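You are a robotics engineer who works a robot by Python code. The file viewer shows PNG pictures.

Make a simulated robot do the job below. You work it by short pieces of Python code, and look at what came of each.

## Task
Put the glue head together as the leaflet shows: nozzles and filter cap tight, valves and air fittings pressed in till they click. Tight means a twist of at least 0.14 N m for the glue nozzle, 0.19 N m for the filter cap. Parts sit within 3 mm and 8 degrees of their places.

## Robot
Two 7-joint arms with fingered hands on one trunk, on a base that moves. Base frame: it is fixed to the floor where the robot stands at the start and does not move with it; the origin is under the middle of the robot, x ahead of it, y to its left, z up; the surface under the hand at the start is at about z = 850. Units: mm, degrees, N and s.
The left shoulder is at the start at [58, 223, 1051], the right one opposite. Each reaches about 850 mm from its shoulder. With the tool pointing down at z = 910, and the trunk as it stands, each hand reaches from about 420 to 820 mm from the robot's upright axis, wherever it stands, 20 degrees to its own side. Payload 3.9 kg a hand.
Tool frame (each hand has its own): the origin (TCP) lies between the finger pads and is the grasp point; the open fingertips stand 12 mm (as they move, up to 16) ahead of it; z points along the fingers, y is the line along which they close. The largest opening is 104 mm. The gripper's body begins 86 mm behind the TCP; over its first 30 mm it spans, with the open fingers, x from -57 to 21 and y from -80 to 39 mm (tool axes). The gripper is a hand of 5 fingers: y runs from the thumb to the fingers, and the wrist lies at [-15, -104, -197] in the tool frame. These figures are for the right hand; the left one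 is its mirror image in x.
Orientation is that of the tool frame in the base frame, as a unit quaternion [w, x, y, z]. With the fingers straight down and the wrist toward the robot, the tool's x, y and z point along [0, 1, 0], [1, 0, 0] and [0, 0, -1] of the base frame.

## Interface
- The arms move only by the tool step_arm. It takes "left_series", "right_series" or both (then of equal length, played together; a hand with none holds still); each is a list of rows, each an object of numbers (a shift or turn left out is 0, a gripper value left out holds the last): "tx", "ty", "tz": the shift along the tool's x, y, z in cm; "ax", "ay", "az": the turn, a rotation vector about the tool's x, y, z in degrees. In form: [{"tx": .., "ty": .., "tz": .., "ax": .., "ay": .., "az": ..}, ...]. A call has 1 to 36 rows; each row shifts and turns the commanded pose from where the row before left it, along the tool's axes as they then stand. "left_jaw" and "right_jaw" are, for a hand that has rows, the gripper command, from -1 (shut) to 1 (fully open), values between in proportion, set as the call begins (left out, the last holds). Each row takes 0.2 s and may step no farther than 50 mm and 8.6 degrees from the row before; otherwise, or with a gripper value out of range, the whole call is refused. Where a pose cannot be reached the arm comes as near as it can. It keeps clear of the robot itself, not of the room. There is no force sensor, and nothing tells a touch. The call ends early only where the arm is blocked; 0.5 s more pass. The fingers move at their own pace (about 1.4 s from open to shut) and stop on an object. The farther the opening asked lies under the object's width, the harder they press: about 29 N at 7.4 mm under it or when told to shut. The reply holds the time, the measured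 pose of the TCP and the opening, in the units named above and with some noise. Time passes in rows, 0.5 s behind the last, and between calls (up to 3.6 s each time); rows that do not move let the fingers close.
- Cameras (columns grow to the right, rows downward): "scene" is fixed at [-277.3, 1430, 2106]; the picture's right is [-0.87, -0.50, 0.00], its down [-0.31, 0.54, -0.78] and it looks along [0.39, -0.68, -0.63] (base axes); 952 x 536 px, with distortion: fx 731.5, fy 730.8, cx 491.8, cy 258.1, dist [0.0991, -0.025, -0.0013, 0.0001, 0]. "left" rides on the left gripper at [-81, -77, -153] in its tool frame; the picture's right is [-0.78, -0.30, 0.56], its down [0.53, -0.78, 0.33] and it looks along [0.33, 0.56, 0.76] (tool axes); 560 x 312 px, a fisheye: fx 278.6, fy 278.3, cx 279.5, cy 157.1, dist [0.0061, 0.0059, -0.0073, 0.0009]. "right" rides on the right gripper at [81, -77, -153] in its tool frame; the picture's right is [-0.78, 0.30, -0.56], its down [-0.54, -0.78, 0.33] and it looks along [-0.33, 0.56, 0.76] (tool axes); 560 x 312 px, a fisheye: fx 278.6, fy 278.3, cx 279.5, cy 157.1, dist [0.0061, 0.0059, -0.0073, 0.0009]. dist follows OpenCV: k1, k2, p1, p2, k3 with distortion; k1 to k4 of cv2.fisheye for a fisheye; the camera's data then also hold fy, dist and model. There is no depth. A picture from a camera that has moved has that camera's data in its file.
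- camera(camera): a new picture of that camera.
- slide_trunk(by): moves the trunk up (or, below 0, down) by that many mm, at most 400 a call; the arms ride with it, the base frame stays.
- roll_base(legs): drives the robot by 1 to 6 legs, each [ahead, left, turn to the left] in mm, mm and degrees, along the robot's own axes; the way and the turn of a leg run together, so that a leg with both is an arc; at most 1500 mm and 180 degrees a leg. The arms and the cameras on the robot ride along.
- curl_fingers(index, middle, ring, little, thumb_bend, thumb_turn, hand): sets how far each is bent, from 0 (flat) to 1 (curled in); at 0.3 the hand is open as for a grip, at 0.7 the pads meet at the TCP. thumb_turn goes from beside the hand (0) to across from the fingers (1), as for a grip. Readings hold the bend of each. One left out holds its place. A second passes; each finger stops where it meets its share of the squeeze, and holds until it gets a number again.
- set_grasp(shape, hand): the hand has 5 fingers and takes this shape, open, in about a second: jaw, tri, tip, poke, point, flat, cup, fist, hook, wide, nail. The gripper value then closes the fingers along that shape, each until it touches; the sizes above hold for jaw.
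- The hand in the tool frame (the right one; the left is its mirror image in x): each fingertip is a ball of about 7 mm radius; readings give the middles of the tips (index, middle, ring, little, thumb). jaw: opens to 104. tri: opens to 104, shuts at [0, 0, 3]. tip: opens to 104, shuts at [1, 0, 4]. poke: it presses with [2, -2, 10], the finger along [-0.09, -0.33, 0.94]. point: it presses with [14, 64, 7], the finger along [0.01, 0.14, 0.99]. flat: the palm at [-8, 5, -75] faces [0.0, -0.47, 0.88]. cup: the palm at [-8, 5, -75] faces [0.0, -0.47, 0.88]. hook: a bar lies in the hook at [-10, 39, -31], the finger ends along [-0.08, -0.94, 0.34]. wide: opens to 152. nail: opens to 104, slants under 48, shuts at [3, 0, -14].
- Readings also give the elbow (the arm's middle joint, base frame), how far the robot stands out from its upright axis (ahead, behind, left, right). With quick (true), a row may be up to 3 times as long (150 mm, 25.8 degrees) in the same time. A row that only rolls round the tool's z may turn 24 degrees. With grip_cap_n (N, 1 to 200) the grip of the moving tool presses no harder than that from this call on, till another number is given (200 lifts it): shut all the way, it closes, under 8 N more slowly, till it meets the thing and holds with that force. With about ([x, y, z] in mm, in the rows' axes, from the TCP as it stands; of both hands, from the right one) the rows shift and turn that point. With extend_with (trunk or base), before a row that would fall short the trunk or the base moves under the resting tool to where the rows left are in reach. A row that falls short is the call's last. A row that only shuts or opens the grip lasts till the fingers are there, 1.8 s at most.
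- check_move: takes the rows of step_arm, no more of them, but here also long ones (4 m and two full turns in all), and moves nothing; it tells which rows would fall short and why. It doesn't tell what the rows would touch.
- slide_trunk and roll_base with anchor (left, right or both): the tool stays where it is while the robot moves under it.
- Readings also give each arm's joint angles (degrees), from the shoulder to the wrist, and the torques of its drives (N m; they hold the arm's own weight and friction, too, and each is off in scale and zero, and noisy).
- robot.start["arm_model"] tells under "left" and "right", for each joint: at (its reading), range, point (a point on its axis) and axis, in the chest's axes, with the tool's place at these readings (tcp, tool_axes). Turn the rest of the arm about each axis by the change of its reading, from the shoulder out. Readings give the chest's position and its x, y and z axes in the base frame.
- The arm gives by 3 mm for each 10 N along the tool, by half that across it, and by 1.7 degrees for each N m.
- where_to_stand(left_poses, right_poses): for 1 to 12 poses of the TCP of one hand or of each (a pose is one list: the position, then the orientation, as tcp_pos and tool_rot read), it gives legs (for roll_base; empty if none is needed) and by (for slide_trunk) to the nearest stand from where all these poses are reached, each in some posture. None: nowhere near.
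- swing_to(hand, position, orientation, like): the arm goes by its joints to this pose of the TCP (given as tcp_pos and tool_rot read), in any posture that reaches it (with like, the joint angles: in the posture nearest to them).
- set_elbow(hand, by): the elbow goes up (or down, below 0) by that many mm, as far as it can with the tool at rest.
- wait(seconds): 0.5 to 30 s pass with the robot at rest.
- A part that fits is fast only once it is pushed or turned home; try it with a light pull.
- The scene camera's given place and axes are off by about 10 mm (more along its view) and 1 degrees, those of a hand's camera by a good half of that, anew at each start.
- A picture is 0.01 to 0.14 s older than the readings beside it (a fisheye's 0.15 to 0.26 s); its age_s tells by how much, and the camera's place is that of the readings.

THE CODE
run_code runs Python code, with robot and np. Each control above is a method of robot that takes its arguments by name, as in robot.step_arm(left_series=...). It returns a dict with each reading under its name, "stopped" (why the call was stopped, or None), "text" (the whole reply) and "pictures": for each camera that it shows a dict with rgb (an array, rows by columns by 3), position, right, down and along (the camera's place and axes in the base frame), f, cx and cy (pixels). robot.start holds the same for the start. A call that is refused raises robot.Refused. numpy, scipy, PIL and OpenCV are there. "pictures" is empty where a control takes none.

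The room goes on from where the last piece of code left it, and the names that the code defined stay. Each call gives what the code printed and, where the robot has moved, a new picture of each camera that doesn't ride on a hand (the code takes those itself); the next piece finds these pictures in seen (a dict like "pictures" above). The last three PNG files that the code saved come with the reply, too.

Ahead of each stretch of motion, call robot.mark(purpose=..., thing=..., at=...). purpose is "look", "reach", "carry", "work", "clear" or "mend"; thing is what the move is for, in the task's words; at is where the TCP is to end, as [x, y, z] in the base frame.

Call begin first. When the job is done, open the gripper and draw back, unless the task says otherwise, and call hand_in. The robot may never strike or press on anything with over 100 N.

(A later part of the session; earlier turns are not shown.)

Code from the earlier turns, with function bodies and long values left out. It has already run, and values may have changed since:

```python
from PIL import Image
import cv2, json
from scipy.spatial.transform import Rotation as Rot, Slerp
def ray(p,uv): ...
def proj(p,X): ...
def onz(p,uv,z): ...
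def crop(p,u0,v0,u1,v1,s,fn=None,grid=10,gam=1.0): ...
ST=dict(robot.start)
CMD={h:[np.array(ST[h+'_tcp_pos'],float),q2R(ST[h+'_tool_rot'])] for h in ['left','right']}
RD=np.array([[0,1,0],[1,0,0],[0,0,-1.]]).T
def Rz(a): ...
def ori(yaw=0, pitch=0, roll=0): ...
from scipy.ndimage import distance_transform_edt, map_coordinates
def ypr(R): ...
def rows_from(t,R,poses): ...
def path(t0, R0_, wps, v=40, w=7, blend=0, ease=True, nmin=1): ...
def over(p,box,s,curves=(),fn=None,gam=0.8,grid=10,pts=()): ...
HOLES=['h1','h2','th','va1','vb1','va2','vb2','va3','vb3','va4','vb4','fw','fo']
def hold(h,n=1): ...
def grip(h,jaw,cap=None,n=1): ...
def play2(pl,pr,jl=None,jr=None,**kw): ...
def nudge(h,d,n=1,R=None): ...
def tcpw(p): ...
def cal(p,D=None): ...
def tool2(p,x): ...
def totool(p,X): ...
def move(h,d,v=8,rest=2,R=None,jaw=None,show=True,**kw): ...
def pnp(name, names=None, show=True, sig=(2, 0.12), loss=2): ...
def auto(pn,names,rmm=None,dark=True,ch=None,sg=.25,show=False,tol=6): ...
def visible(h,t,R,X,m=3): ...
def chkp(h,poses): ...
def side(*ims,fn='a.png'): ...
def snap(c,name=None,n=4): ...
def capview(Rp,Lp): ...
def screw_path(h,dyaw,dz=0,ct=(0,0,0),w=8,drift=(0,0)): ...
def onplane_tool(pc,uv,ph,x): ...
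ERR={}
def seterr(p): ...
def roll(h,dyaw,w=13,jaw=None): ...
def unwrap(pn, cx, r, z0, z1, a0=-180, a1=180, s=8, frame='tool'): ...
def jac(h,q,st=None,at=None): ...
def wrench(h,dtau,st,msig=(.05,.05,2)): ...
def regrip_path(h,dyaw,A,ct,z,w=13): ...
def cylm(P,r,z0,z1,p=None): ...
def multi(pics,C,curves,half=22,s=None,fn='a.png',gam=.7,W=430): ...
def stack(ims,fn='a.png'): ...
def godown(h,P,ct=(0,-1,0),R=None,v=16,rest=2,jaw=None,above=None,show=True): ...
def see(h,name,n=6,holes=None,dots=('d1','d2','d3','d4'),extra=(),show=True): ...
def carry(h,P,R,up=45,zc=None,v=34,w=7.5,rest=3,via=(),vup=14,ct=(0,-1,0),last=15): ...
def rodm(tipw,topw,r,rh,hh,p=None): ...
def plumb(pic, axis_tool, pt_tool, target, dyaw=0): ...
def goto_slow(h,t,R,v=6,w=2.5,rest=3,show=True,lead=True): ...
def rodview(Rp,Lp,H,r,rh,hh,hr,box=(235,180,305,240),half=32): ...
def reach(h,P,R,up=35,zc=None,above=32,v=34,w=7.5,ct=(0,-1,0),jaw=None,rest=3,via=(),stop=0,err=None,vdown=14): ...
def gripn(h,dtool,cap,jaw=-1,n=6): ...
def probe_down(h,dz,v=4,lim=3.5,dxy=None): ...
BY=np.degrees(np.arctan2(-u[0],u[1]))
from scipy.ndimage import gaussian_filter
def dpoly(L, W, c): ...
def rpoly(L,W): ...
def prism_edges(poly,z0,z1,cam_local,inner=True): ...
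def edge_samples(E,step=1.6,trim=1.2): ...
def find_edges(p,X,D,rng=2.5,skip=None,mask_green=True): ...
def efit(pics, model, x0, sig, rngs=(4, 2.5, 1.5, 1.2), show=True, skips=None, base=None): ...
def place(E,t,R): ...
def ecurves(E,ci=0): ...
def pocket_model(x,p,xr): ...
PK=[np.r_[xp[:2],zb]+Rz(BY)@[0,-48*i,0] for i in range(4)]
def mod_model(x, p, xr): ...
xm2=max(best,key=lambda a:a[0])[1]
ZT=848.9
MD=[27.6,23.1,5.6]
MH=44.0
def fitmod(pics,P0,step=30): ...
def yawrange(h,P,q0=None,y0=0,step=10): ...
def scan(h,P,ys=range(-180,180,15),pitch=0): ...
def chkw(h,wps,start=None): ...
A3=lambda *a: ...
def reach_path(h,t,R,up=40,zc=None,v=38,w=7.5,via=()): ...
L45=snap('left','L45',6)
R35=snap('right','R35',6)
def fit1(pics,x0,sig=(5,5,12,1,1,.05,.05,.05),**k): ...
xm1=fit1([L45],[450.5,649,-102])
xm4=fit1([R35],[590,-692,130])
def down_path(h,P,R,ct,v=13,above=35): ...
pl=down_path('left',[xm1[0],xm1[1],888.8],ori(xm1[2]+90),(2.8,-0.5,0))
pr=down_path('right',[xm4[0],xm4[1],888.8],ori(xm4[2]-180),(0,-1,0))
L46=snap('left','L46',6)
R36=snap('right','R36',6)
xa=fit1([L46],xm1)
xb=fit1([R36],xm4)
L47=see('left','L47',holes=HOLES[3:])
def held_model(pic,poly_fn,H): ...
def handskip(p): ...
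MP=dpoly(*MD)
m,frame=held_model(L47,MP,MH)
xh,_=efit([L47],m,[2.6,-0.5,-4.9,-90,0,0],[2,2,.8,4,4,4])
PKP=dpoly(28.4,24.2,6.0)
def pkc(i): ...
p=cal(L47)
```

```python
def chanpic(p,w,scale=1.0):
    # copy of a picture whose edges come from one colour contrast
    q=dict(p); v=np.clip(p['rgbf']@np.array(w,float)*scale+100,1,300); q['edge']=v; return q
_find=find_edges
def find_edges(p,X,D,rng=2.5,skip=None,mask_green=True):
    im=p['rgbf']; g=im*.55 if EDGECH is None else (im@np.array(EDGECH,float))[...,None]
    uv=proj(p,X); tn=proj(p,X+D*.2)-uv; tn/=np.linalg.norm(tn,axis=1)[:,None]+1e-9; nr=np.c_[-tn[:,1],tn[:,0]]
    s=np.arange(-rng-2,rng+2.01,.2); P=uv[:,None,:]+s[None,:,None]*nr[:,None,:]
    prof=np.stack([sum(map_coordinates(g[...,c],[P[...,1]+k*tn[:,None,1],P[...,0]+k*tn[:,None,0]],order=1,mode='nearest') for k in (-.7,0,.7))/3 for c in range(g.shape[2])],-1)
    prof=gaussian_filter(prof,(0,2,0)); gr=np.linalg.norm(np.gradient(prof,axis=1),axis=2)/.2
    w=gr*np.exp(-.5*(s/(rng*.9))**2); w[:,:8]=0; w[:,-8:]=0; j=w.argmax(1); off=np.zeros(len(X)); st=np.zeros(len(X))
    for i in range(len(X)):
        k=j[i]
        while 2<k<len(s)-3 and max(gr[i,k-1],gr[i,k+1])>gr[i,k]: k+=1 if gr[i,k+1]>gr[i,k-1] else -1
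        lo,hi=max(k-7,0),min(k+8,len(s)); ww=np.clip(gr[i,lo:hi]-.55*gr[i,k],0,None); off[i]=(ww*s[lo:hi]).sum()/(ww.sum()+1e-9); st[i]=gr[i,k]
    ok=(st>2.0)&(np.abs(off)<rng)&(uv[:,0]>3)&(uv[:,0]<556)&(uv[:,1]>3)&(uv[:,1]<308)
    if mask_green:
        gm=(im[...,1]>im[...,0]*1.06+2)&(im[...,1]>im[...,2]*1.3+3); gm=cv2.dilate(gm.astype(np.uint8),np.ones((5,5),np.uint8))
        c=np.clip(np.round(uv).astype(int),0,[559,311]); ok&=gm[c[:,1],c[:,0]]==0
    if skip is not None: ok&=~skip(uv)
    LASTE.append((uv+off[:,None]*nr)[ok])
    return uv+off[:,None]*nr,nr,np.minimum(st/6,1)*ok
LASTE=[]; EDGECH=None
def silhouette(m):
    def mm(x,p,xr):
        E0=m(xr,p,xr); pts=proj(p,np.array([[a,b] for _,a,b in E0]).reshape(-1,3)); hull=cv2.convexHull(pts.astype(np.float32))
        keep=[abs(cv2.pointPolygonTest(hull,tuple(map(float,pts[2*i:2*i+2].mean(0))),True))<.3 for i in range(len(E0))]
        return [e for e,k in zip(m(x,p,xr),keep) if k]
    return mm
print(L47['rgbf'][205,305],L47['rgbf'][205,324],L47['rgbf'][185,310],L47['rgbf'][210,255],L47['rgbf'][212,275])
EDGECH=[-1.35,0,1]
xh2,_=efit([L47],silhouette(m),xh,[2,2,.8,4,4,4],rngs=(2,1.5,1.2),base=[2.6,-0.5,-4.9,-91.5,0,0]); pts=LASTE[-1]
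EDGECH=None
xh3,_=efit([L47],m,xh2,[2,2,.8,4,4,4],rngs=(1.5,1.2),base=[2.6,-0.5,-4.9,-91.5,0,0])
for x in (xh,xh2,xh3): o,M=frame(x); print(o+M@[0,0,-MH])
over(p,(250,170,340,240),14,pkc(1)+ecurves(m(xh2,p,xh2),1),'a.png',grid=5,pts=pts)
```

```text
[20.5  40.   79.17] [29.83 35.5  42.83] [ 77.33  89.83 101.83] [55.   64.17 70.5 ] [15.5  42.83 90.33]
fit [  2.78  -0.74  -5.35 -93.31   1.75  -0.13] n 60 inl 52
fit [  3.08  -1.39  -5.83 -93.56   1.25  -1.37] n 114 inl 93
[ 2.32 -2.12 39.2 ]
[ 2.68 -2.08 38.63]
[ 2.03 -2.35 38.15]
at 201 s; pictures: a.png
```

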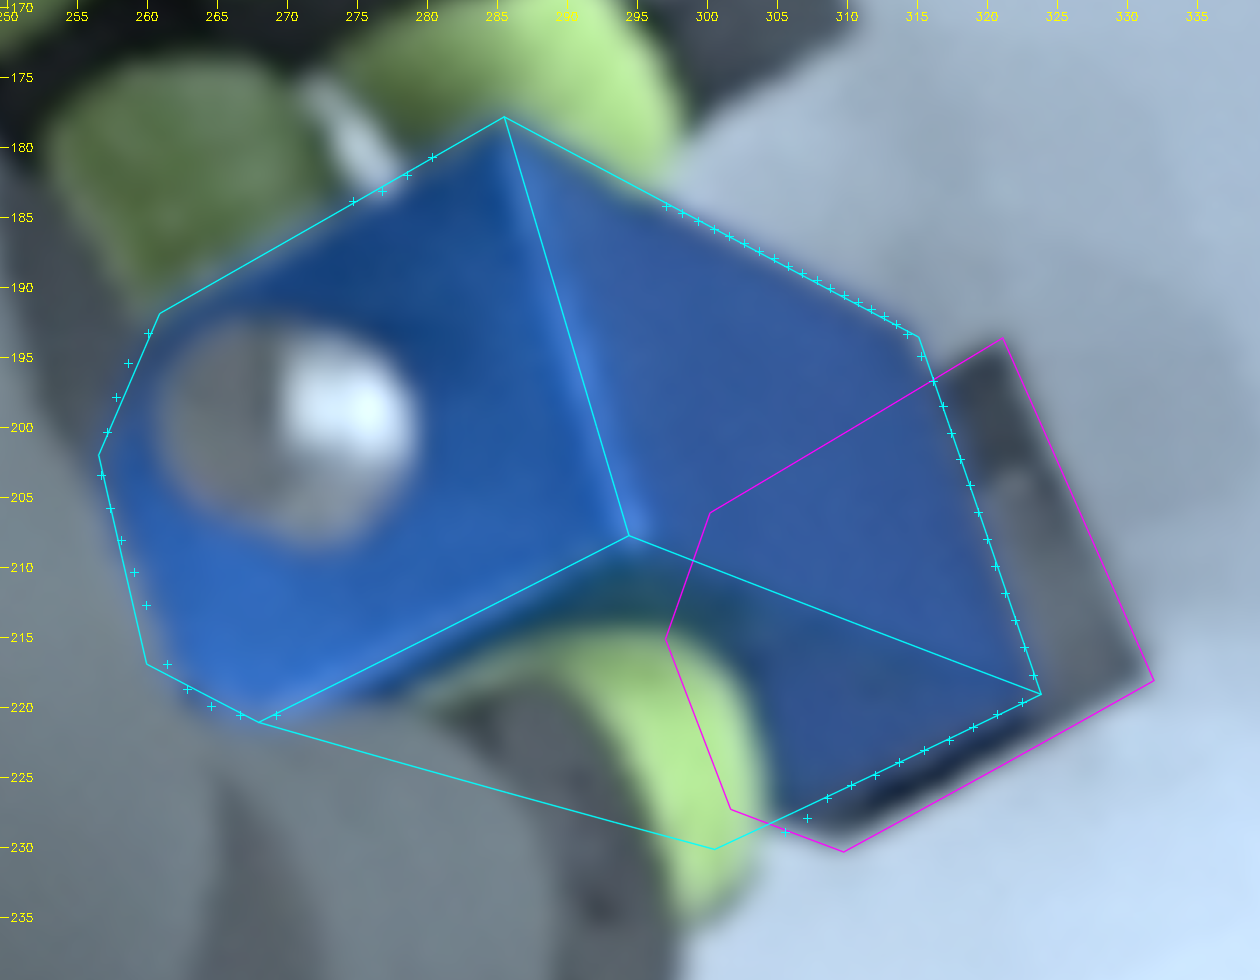

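```python
import inspect
p=cal(L47 if not isinstance(L47,str) else L47)
Image.fromarray(cv2.resize(p['rgb'],None,fx=2,fy=2,interpolation=cv2.INTER_CUBIC)).save('a.png')
```

```text
at 201 s; pictures: a.png
```

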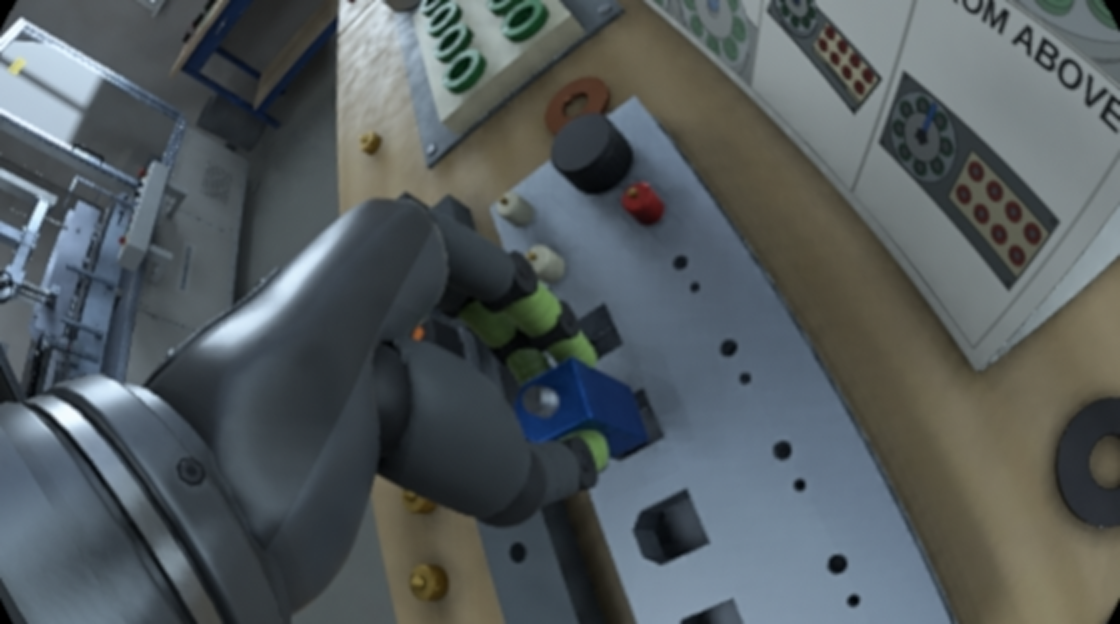

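```python
m,frame=held_model(L47,MP,MH)
o,M=frame(xh2); t,R=tcpw(L47)
axis=M@[0,0,-1.]; bottom=o+axis*MH
W=R@M; yawm=np.degrees(np.arctan2(W[1,0],W[0,0])); print('module yaw',yawm,'axis',R@axis,'bottom',t+R@bottom)
tt,RR=plumb(L47,axis,bottom,PK[1]+[0,0,3],BY-yawm)
print(tt-CMD['left'][0],ypr(RR))
robot.mark(purpose='carry',thing='blue module',at=[float(v) for v in tt-[0,0,20]])
goto_slow('left',tt,RR)
L48=see('left','L48',holes=HOLES[3:])
m,frame=held_model(L48,MP,MH)
def show_held(p,x,i,fn='a.png',half=38):
    m,frame=held_model(p,MP,MH); q=cal(p); uv=proj(q,tool2(p,[2,-1,20]))[0]
    a=over(q,(uv[0]-half,uv[1]-half,uv[0]+half,uv[1]+half),8,ecurves(m(x,q,x),0)+[(c,2) for c,_ in pkc(i)])
    b=over(q,(uv[0]-half,uv[1]-half,uv[0]+half,uv[1]+half),8,[])
    Image.fromarray(np.hstack([a,b])).save(fn)
    o,M=frame(x); t,R=tcpw(p); W=R@M; print('yaw',np.degrees(np.arctan2(W[1,0],W[0,0])),'axis',W[:,2],'bottom-PK',t+R@(o-M[:,2]*MH)-PK[i])
show_held(L48,xh2,1)
```

```text
module yaw -12.630654945752571 axis [-0.   -0.03 -1.  ] bottom [527.14  53.02 918.08]
[  0.68   1.12 -11.67] [84.57  1.74  0.24]
[202.3] left tcp [530.4  57.3 944.7] ypr [84.15  1.94  0.21] err [-1.8  -0.55  3.87] rerr [ 0.19 -0.04 -0.42] w 17.2 stopped None
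    q [129.5, -0.2, -117.4, 73.8, 105.7, -108.1, 145.0] tq [16.82, 3.2, 4.51, -3.4, -0.43, -0.76, -0.05]
L48 lm ['va1', 'vb1', 'va2', 'vb2', 'va3', 'vb3'] PE [ 0.68  0.09 -0.58 -0.    0.   -0.03] tcp [530.47  56.93 944.23] ERR [-1.73 -0.92  3.4 ]
yaw -9.139242603950208 axis [-0. -0.  1.] bottom-PK [-0.23  1.32  2.18]
at 202 s; pictures: scene, a.png
```

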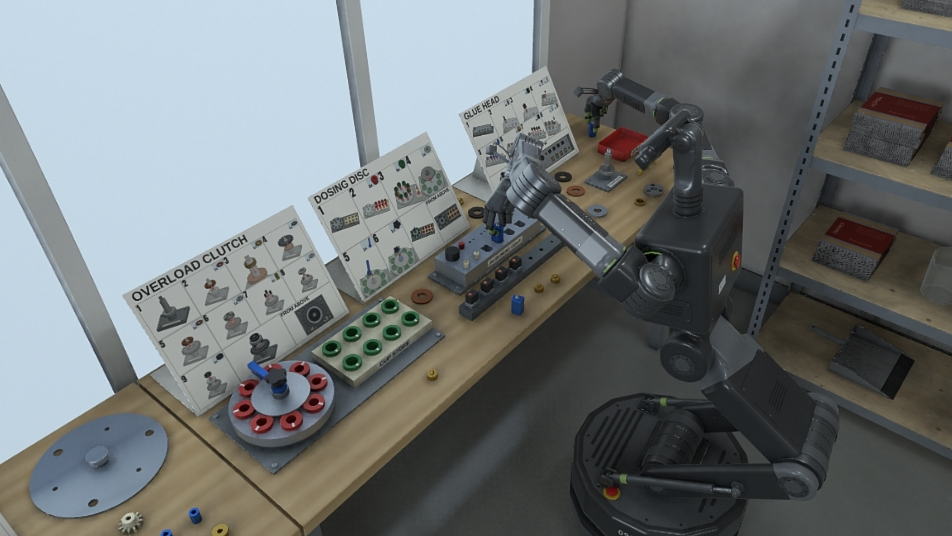

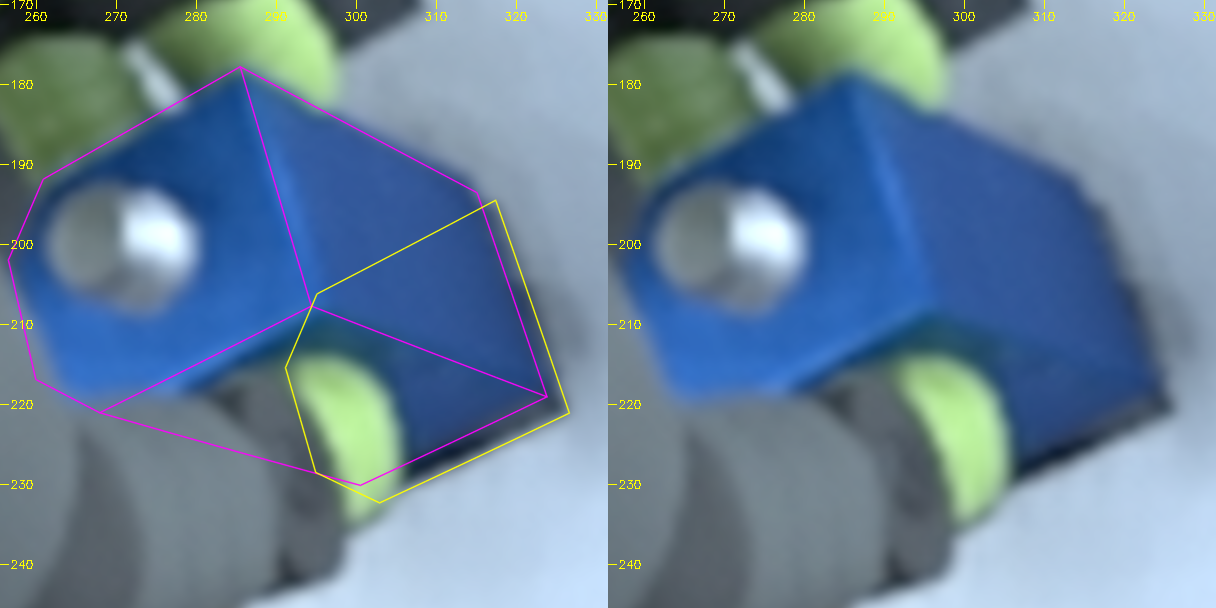

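```python
ok=probe_down('left',7,v=3,dxy=(0.1,-1.4))
print(ok)
L49=see('left','L49',holes=HOLES[3:]); show_held(L49,xh2,1)
```

```text
[203.9] down 7 F [ 0.53 -0.12 -1.06] derr [ 0.22 -0.03 -0.2 ] w 17.2
True
L49 lm ['va1', 'vb1', 'va2', 'vb2', 'va3', 'vb3'] PE [ 0.25 -0.51  1.11  0.02 -0.01  0.06] tcp [530.77  55.07 938.52] ERR [-1.53 -1.38  4.69]
yaw -9.216878838610956 axis [ 0. -0.  1.] bottom-PK [ 0.02 -0.57 -3.53]
at 204 s; pictures: scene, a.png
```

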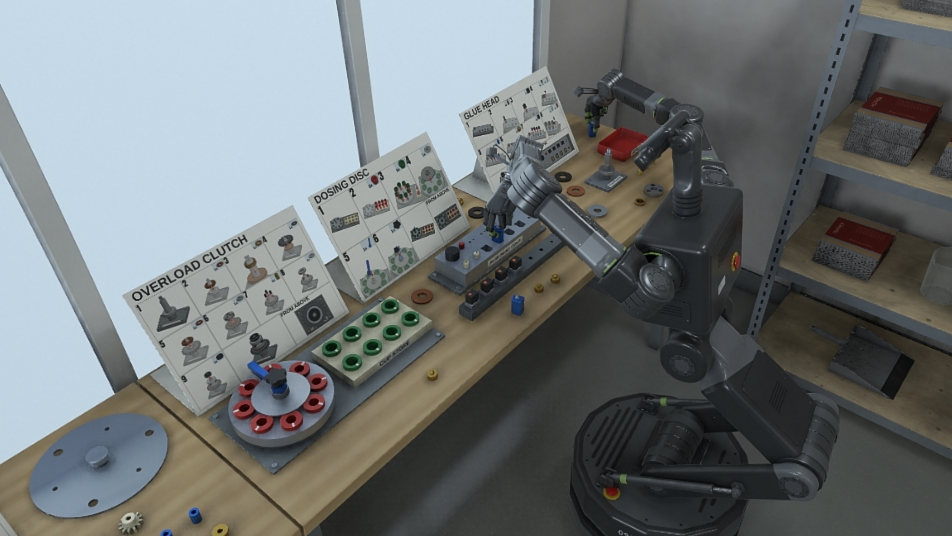

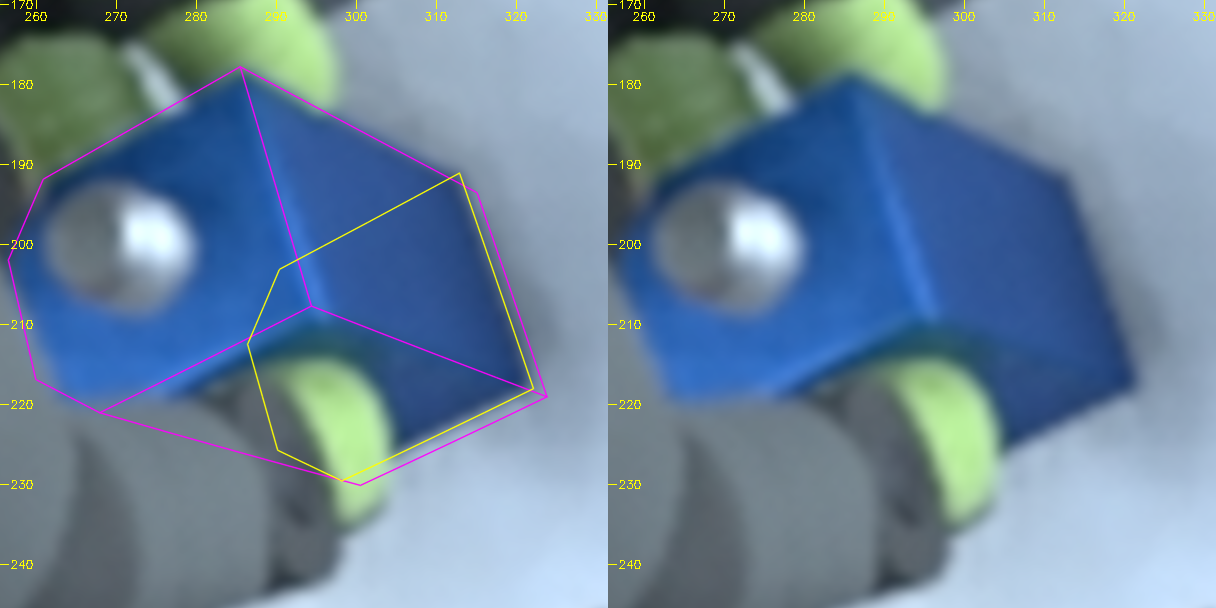

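```python
tq00=np.array(ST['left_joint torques'])
for dz in (9,4,4,3):
    ok=probe_down('left',dz,v=4,lim=3.5)
    if not ok: break
print(wrench('left',np.array(ST['left_joint torques'])-tq00,ST)[0])
L50=see('left','L50',holes=HOLES[3:]); show_held(L50,xh2,1)
```

```text
[204.9] down 9 F [-0.12 -1.94 -0.25] derr [ 0.15 -0.1   0.77] w 17.2
[205.4] down 4 F [0.52 1.51 0.27] derr [-0.31  0.61 -0.13] w 17.2
[205.9] down 4 F [-0.65 -1.36 -0.44] derr [-0.77 -0.18  0.09] w 17.7
[206.2] down 3 F [ 0.25 -0.09 -5.32] derr [-0.22 -0.03  2.45] w 18.0
[-0.01 -1.88 -5.74  0.01  0.   -0.06]
L50 lm ['va1', 'vb1', 'va2', 'vb2', 'va3', 'vb3'] PE [ 1.48 -0.23 -0.42 -0.    0.   -0.06] tcp [530.51  55.66 921.15] ERR [-1.78 -0.79  7.32]
yaw -9.126960119761216 axis [-0. -0.  1.] bottom-PK [ -0.13   0.07 -20.91]
at 206 s; pictures: scene, a.png
```

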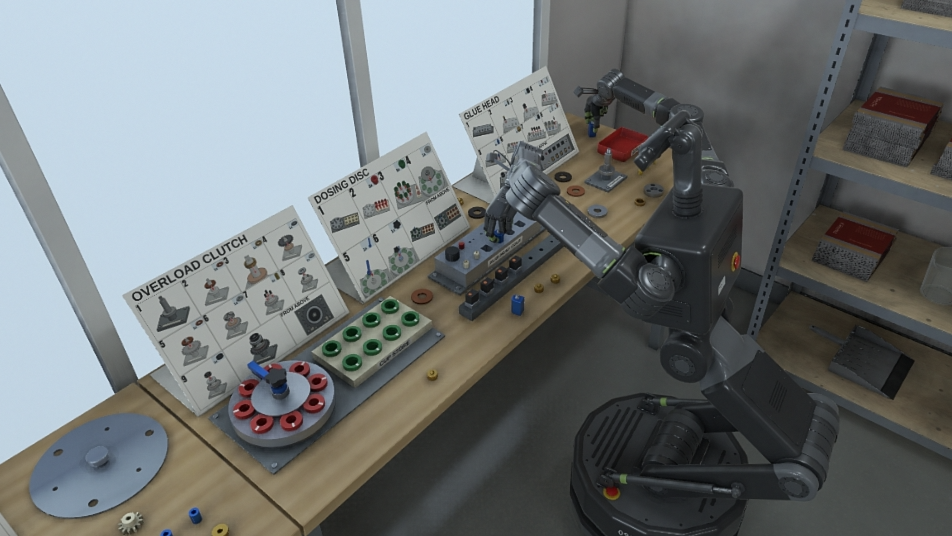

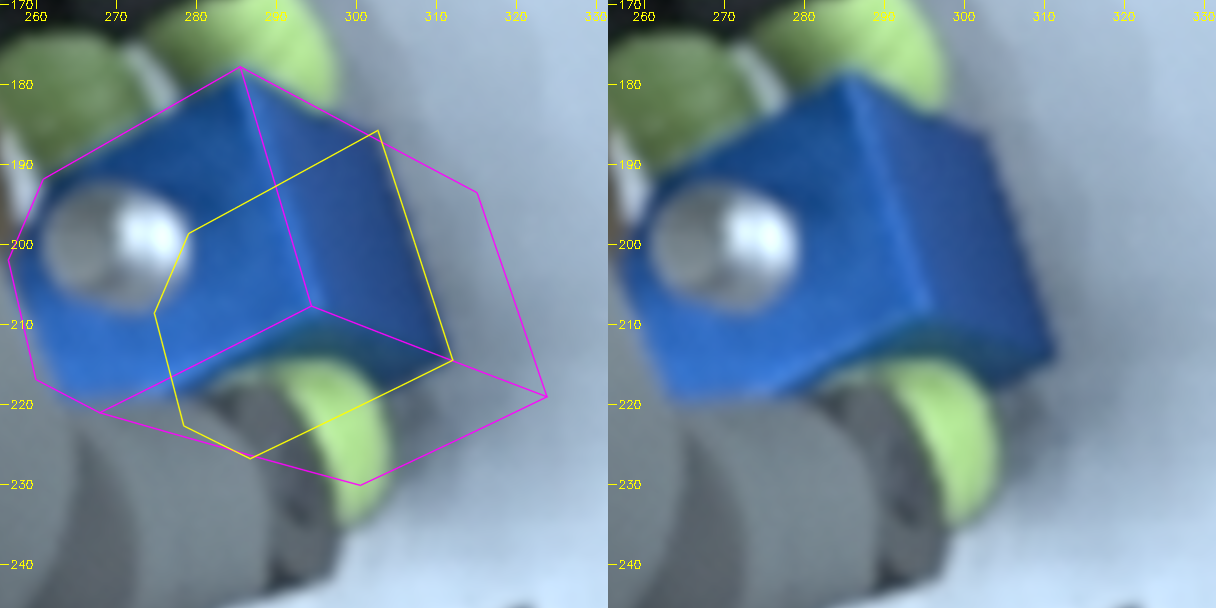

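```python
R37=snap('right','R37',6)
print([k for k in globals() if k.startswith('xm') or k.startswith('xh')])
x4=fit1([R37],[586.5,-690.8,129],sig=(3,3,5,.5,.5,.05,.05,.05))
print(totool(R37,[x4[0],x4[1],x4[3]]), ypr(tcpw(R37)[1]))
q=cal(R37); uv=proj(q,[x4[0],x4[1],875])[0]
over(q,(uv[0]-70,uv[1]-60,uv[0]+70,uv[1]+60),7,ecurves(mod_model(x4,q,x4)),fn='a.png')
print(xm2)
```

```text
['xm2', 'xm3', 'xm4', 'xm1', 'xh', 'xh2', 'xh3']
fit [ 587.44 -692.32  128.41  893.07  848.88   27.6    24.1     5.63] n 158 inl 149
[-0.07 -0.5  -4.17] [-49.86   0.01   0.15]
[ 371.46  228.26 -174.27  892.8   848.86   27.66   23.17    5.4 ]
at 206 s; pictures: a.png
```

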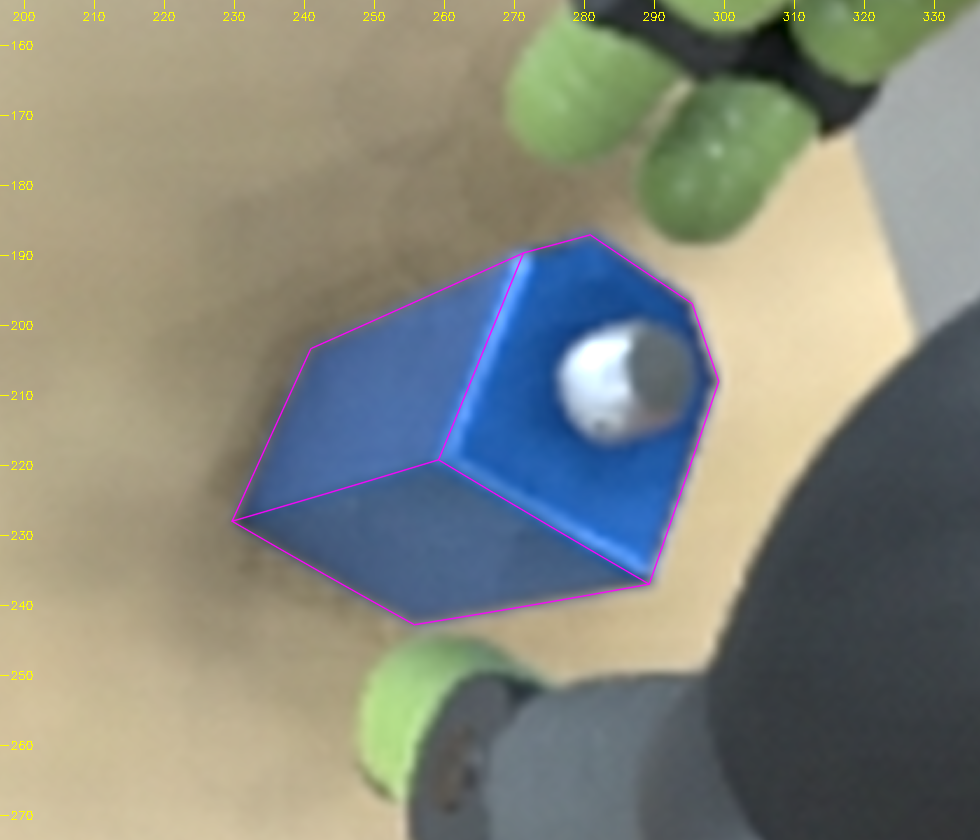

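```python
robot.mark(purpose='clear',thing='blue module',at=[float(v) for v in CMD['left'][0]+[0,0,60]])
pl=nudge('left',[0,0,2.5],1)*3; pr=hold('right',3)
play2(pl,pr,jl=-0.1,jr=-1,grip_cap_n=12)
print(ST['right_fingertips'],ST['left_fingertips'])
R38=snap('right','R38',6)
L51=see('left','L51',holes=HOLES[3:])
m,frame=held_model(R38,MP,MH)
EDGECH=None
xr0=[-0.07,-0.5,-4.2,0,0,0]
# relative yaw
t,R=tcpw(R38); Mx=RD@R.T@Rz(128.4); xr0[3]=np.degrees(np.arctan2(Mx[1,0],Mx[0,0])); print(xr0)
xr4,_=efit([R38],m,xr0,[2,2,.7,5,3,3])
q=cal(R38); uv=proj(q,tool2(R38,[0,0,18]))[0]
a=over(q,(uv[0]-45,uv[1]-45,uv[0]+45,uv[1]+45),6,ecurves(m(xr4,q,xr4)))
q=cal(L51); uv=proj(q,PK[1]+[0,0,15])[0]
xs=[PK[1][0],PK[1][1],BY,927,903.4]+MD
xs,_=efit([L51],mod_model,xs,[.4,.4,1.5,3,.01,.05,.05,.05])
b=over(q,(uv[0]-45,uv[1]-45,uv[0]+45,uv[1]+45),6,ecurves(mod_model(xs,q,xs)))
Image.fromarray(np.hstack([a,b])).save('a.png')
```

```text
[208.1] left tcp [530.6  54.1 919.4] ypr [84.04  1.94  0.22] err [-1.7  -2.35  3.07] rerr [ 0.19 -0.04 -0.53] w 47.1 stopped None
    q [128.4, -0.8, -119.3, 75.0, 105.9, -105.5, 146.8] tq [15.99, 3.14, 4.19, -3.24, -0.31, -0.69, -0.04]
[208.1] right tcp [ 588.  -690.2  888.6] ypr [-49.87  -0.07   0.15] err [ 3.61 -0.69 -0.71] rerr [ 0.15 -0.07  0.5 ] w 22.2 stopped None
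    q [109.0, 62.8, -97.3, 44.9, 71.4, -62.4, 36.4] tq [14.96, -2.7, 4.65, -0.59, -0.29, 0.63, 0.0]
[[9.4, 16.9, 4.6], [-8.6, 15.5, 3.1], [-25.8, -7.2, -60.4], [-36.2, -7.6, -67.0], [-0.5, -21.1, 3.4]] [[-9.3, 29.9, 3.5], [7.4, 30.0, 4.2], [25.0, -7.4, -55.6], [35.7, -7.9, -61.5], [-0.3, -31.4, 2.6]]
L51 lm ['va1', 'vb1', 'va2', 'vb2', 'va3', 'vb3'] PE [ 1.39 -0.8  -0.5   0.   -0.    0.02] tcp [530.09  54.85 919.55] ERR [-2.21 -1.6   3.22]
[-0.07, -0.5, -4.2, np.float64(178.2871004924358), 0, 0]
fit [  0.93  -1.1   -5.34 180.92   0.98   1.11] n 116 inl 105
fit [528.32  54.72  -8.82 926.99 903.4   27.62  23.11   5.59] n 104 inl 97
at 208 s; pictures: scene, a.png
```

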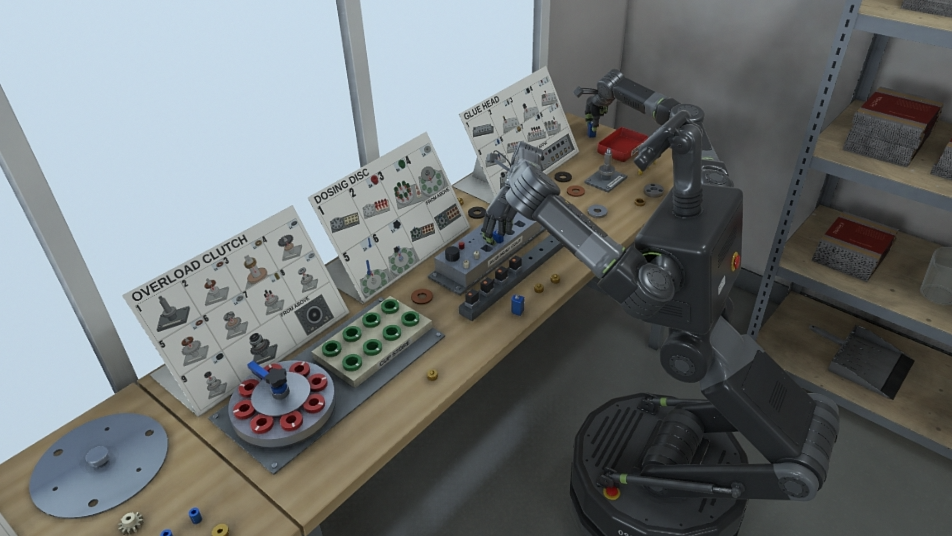

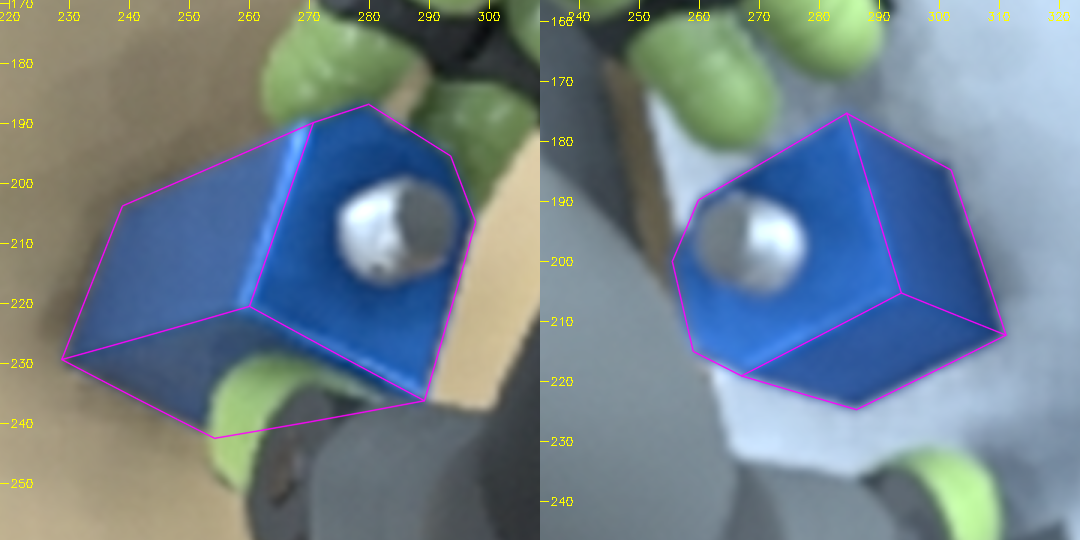

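```python
ZMT=927.0
def held_pose(h,x,P,yaw=BY,H=MH,err=None):
    # commanded pose that puts the held part's bottom centre at P, plumb, with part yaw
    Mt=Rot.from_rotvec(np.radians([x[4],x[5],0])).as_matrix()@RD.T@Rz(x[3]); R=Rz(yaw)@Mt.T
    b=np.array(x[:3])-Mt[:,2]*H
    return np.array(P,float)-R@b-(ERR[h] if err is None else np.array(err)),R
tr,Rr=held_pose('right',xr4,PK[3]+[0,0,12],err=[-2,-2,1]); print(tr,ypr(Rr))
c,C=CMD['right']
pr=path(c,C,[(c+[0,0,30],C)],v=14,ease=False); pr[0]=(c+(pr[0][0]-c)*.5,C)
pr+=path(*pr[-1],[(np.array([583,-680,985.]),ori(-45)),(np.array([560,-600,992.]),ori(-25)),(np.array([520,-200,992.]),ori(100)),(np.r_[tr[:2],985],Rr),(tr,Rr)],v=36,w=7.5,blend=1.5)
c,C=CMD['left']; Rl=ori(-174.3); tl=np.array([371.45,228.25,888.8+32])-Rl@np.array([0,-1,0])-np.array([0,0,1.5])
pl=path(c,C,[(np.array([c[0],c[1],965.]),C),(np.array([475,115,980.]),ori(-5)),(np.array([420,175,980.]),ori(-90)),(np.r_[tl[:2],965],Rl),(tl,Rl)],v=22,w=7.7,blend=1.2)
print(len(pl),len(pr))
def chk_all(h,ps):
    # check in coarse steps from the current pose
    k=max(1,int(np.ceil(len(ps)/34))); sub=ps[k-1::k]+[ps[-1]]; chkp(h,sub)
chk_all('left',pl); chk_all('right',pr)
```

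```text
[513.82 -36.45 953.08] [170.06   0.98  -1.11]
40 36
every row is in reach
left fingertips at the last pose, as now bent (base frame): [[338.0, 234.0, 919.0], [341.0, 217.0, 919.0], [379.0, 204.0, 979.0], [381.0, 193.0, 985.0], [402.0, 231.0, 920.0]]
right hand would fall short: row 15, 16, 17, 18, 19 (row 15: the arm would meet the other arm; short by 10.0 mm and 4.0 degrees; the last pose is in reach with the trunk moved by 50.0 mm; with extend_with the robot looks for a place from which the rows are in reach)
right fingertips at the last pose, as now bent (base frame): [[494.0, -44.0, 950.0], [499.0, -27.0, 952.0], [524.0, -16.0, 1016.0], [527.0, -5.0, 1022.0], [533.0, -41.0, 951.0]]
at 208 s; pictures: scene
```

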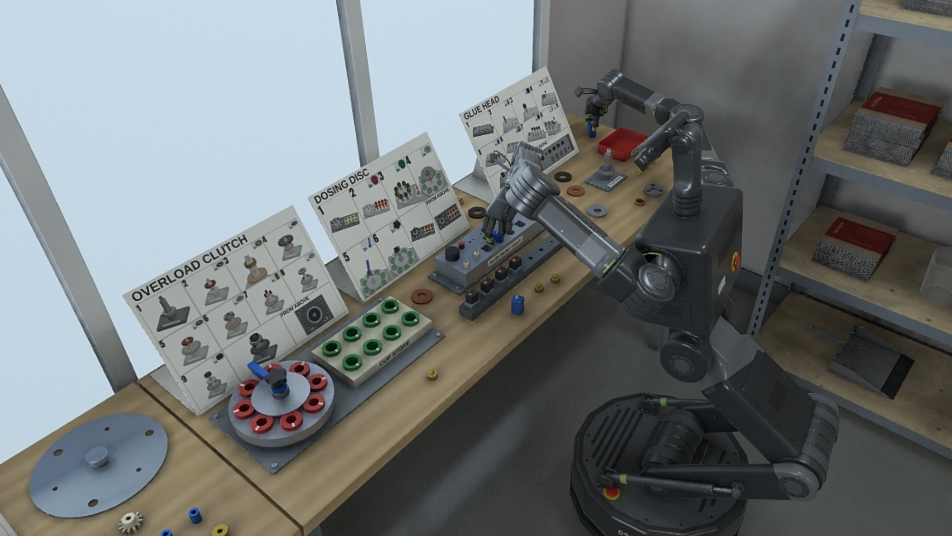

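```python
S=snap('scene','S20',2); q=cal(S)
def leaf(bl,br,tl_,tr_):
    A=onz(q,bl,ZT+2).ravel(); B=onz(q,br,ZT+2).ravel(); u=(B-A)/np.linalg.norm(B-A); out=[A,B]
    for P,uv in ((A,tl_),(B,tr_)):
        d=ray(q,uv)[0]; s=((P-q['position'])@u)/(d@u); out.append(q['position']+s*d)
    return np.array(out)
print(leaf((360,304),(470,226),(309,198),(427,132)))
print(leaf((492,199),(579,152),(458,113),(545,66)))
n=max(len(pl),len(pr)); pl2=pl+[pl[-1]]*(n-len(pl)); pr2=[CMD['right']]*0+pr+[pr[-1]]*(n-len(pr))
r=robot.check_move(left_series=rows_from(*CMD['left'],pl2[1::2]),right_series=rows_from(*CMD['right'],pr2[1::2])); print(r['text'])
```

```text
[[ 694.33  401.48  850.9 ]
 [ 625.1   -22.85  850.9 ]
 [ 823.88  380.35 1117.63]
 [ 772.75  -46.94 1104.07]]
[[ 638.52 -174.83  850.9 ]
 [ 524.28 -558.26  850.9 ]
 [ 777.37 -216.19 1084.02]
 [ 687.92 -607.01 1096.28]]
every row is in reach
left fingertips at the last pose, as now bent (base frame): [[338.0, 234.0, 919.0], [341.0, 217.0, 919.0], [379.0, 204.0, 979.0], [381.0, 193.0, 985.0], [402.0, 231.0, 920.0]]
right fingertips at the last pose, as now bent (base frame): [[494.0, -44.0, 950.0], [499.0, -27.0, 952.0], [524.0, -16.0, 1016.0], [527.0, -5.0, 1022.0], [533.0, -41.0, 951.0]]
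at 208 s; pictures: scene
```

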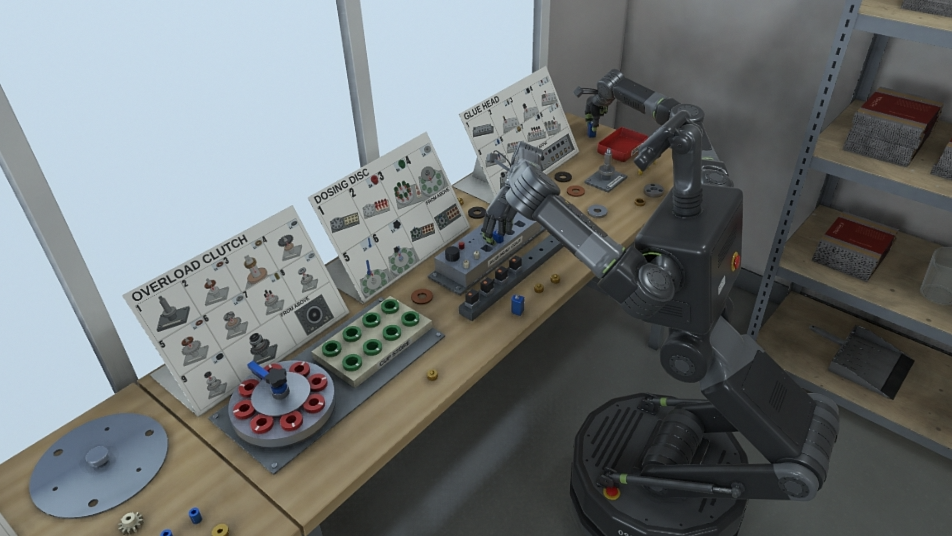

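```python
c,C=CMD['right']
pr=path(c,C,[(c+[0,0,30],C)],v=14,ease=False); pr[0]=(c+(pr[0][0]-c)*.5,C)
pr+=path(*pr[-1],[(np.array([572,-683,982.]),ori(-42)),(np.array([520,-610,994.]),ori(-17)),(np.array([495,-220,994.]),ori(95)),(np.r_[tr[:2],985],Rr),(tr,Rr)],v=32,w=7.0,blend=1.5)
print(len(pr),len(pl))
n=max(len(pl),len(pr)); pl2=pl+[pl[-1]]*(n-len(pl)); pr2=pr+[pr[-1]]*(n-len(pr))
r=robot.check_move(left_series=rows_from(*CMD['left'],pl2[1::2]),right_series=rows_from(*CMD['right'],pr2[1::2])); print(r['text'][:80])
if r['text'].startswith('every'):
    robot.mark(purpose='carry',thing='blue module',at=[float(v) for v in tr])
    play2(pl2+[pl2[-1]]*3,pr2+[pr2[-1]]*3)
    R39=see('right','R39',holes=HOLES[3:]); L52=snap('left','L52',6)
    m,frame=held_model(R39,MP,MH); xr4,_=efit([R39],m,xr4,[2,2,.7,5,3,3])
    show_held(R39,xr4,3,'a.png')
    x2=fit1([L52],xm2,sig=(4,4,6,.5,.5,.05,.05,.05)); print(totool(L52,[x2[0],x2[1],x2[3]]))
    q=cal(L52); uv=proj(q,[x2[0],x2[1],875])[0]
    over(q,(uv[0]-70,uv[1]-60,uv[0]+70,uv[1]+60),5,ecurves(mod_model(x2,q,x2)),fn='b.png')
    Image.fromarray(np.hstack([L52['rgb'],R39['rgb']])).save('c.png')
```

```text
38 40
every row is in reach
left fingertips at the last pose, as now bent (base frame)
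[218.8] left tcp [370.  228.  924.4] ypr [-174.16    0.25    0.07] err [-0.45 -0.15  5.1 ] rerr [-0.09  0.24  0.14] w 47.1 stopped None
    q [110.1, 49.1, -90.3, 103.7, 132.8, -111.8, -110.6] tq [12.3, -1.32, 5.95, -1.38, 0.68, -0.38, -0.08]
[218.8] right tcp [511.7 -37.7 953.2] ypr [170.35   0.92  -1.22] err [-2.12 -1.25  0.12] rerr [ 0.11 -0.08  0.29] w 20.6 stopped None
    q [118.2, 3.7, -110.2, 46.7, 147.1, -112.2, -125.2] tq [19.47, 0.84, 4.41, -2.71, 0.75, -0.56, 0.02]
R39 lm ['va4', 'vb4', 'fw', 'fo'] PE [-2.03  0.11 -1.18 -0.    0.01  0.  ] tcp [510.66 -38.34 952.97] ERR [-3.16 -1.9  -0.11]
fit [  1.97  -0.74  -5.29 184.45   2.59   1.17] n 98 inl 87
yaw -5.20924228040935 axis [-0.03  0.    1.  ] bottom-PK [-0.37 -0.95 10.84]
fit [ 372.53  228.89 -173.32  893.04  849.09   27.62   23.8     5.61] n 135 inl 122
[-0.12 -3.56 30.77]
at 219 s; pictures: scene, a.png, b.png, c.png
```

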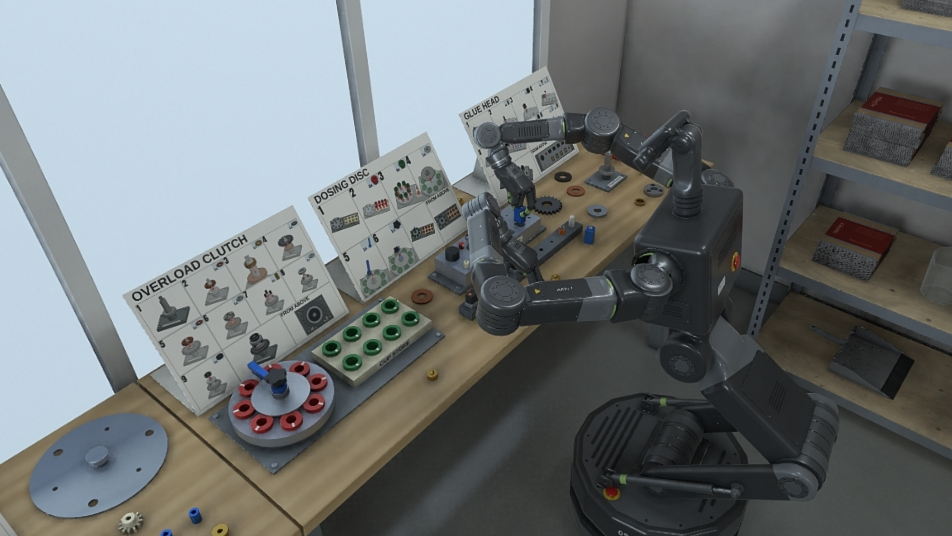

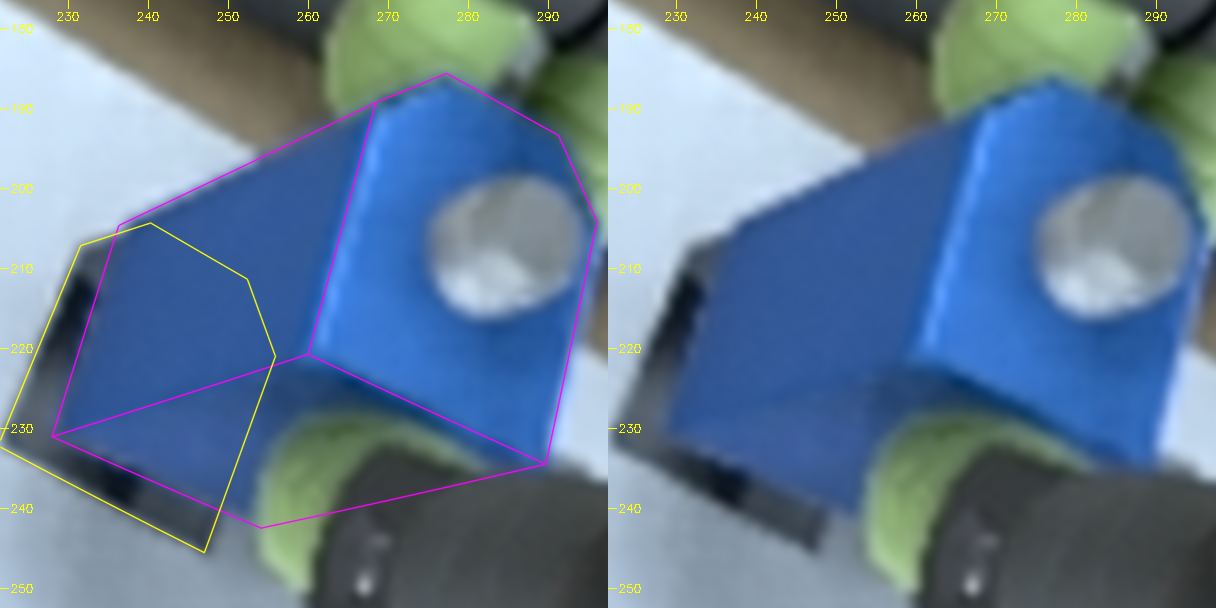

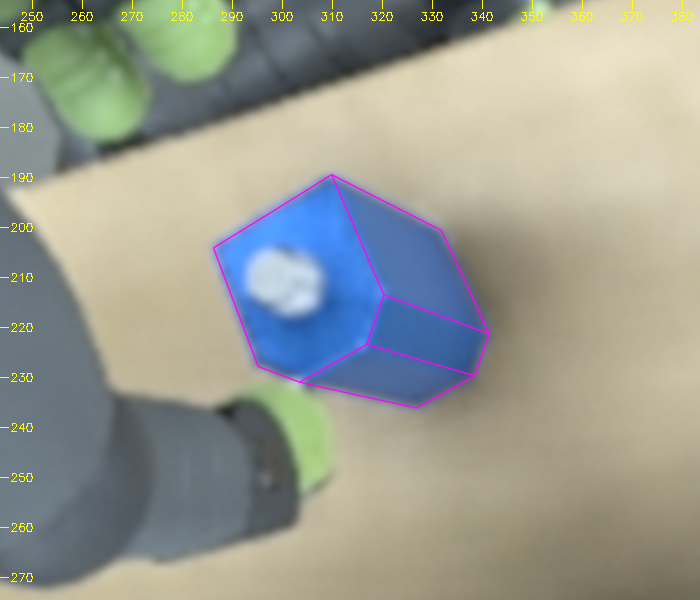

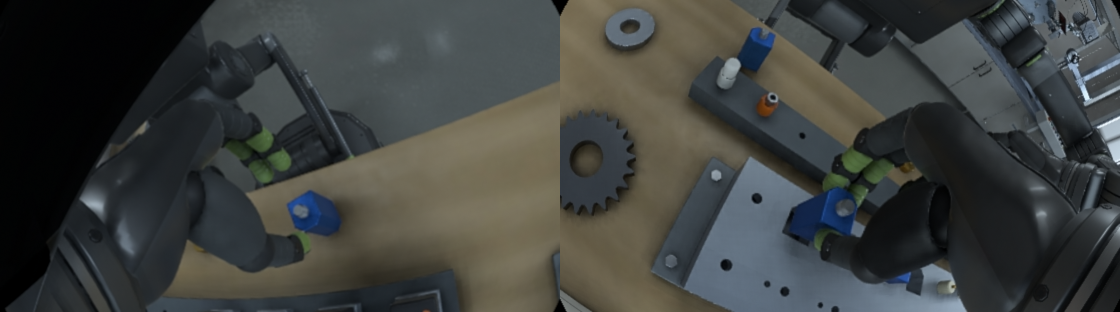

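```python
def plumb_mod(p,x,P,yaw=BY,H=MH):
    m,frame=held_model(p,MP,H); o,M=frame(x); t,R=tcpw(p); axis=-M[:,2]; W=R@M
    return plumb(p,axis,o+axis*H,P,yaw-np.degrees(np.arctan2(W[1,0],W[0,0])))
def slow_path(h,t,R,v=6,w=2.5):
    c,C=CMD[h]; return path(c,C,[(np.array([t[0],t[1],c[2]+.6*(t[2]-c[2])]),R),(t,R)],v=v,w=w,blend=.5)
tt,RR=plumb_mod(R39,xr4,PK[3]+[0,0,2.5]); pr=slow_path('right',tt,RR,v=4)
c,C=CMD['left']; d=C@np.array([0,-2.0,35.5]); Rl=ori(-173.8)
pl=path(c,C,[(c+d*[1,1,.4],Rl),(c+d,Rl)],v=11,blend=.5)
n=max(len(pl),len(pr))+3; pl+= [pl[-1]]*(n-len(pl)); pr+=[pr[-1]]*(n-len(pr))
robot.mark(purpose='carry',thing='blue module',at=[float(v) for v in tt-[0,0,22]])
play2(pl,pr)
R40=see('right','R40',holes=HOLES[3:]); L53=snap('left','L53',6)
m,frame=held_model(R40,MP,MH); xr4,_=efit([R40],m,xr4,[2,2,.7,5,3,3])
EDGECH=[-1.35,0,1]; xr4s,_=efit([R40],silhouette(m),xr4,[1,1,.5,2,2,2],rngs=(2,1.5)); EDGECH=None
show_held(R40,xr4s,3,'b.png'); show_held(R40,xr4,3,'a.png')
x2=fit1([L53],x2,sig=(4,4,6,.5,.5,.05,.05,.05)); print(totool(L53,[x2[0],x2[1],x2[3]]))
```

```text
[220.4] left tcp [371.2 227.4 888.9] ypr [-174.16    0.24   -0.09] err [-1.25 -0.95  5.1 ] rerr [ 0.07  0.25 -0.36] w 47.1 stopped None
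    q [107.1, 49.3, -92.7, 104.4, 129.0, -108.4, -113.1] tq [13.47, -0.72, 5.85, -0.72, 0.75, -0.37, 0.0]
[220.4] right tcp [513.8 -36.6 946.4] ypr [166.86   2.73  -0.99] err [-1.7  -1.08  1.62] rerr [0.1  0.02 0.62] w 20.6 stopped None
    q [115.1, 4.1, -106.4, 44.9, 145.0, -112.7, -121.4] tq [20.95, 0.86, 4.34, -2.04, 0.87, -0.45, 0.02]
R40 lm ['vb4', 'fw', 'fo'] PE [-0.07  0.24  0.1  -0.01  0.01 -0.02] tcp [513.66 -37.89 943.88] ERR [-1.84 -2.37 -0.9 ]
fit [  2.04  -0.88  -5.43 184.69   2.32   2.18] n 111 inl 88
fit [  1.04  -0.3   -5.18 183.77   2.75   2.85] n 68 inl 65
yaw -9.450250942994646 axis [0.01 0.03 1.  ] bottom-PK [ 0.83 -0.85  1.67]
yaw -8.544981817900432 axis [0.01 0.02 1.  ] bottom-PK [ 0.98 -1.39  1.86]
fit [ 371.72  228.33 -176.85  894.66  848.44   27.59   23.09    5.61] n 137 inl 110
[-0.47 -0.62 -5.4 ]
at 220 s; pictures: scene, b.png, a.png
```

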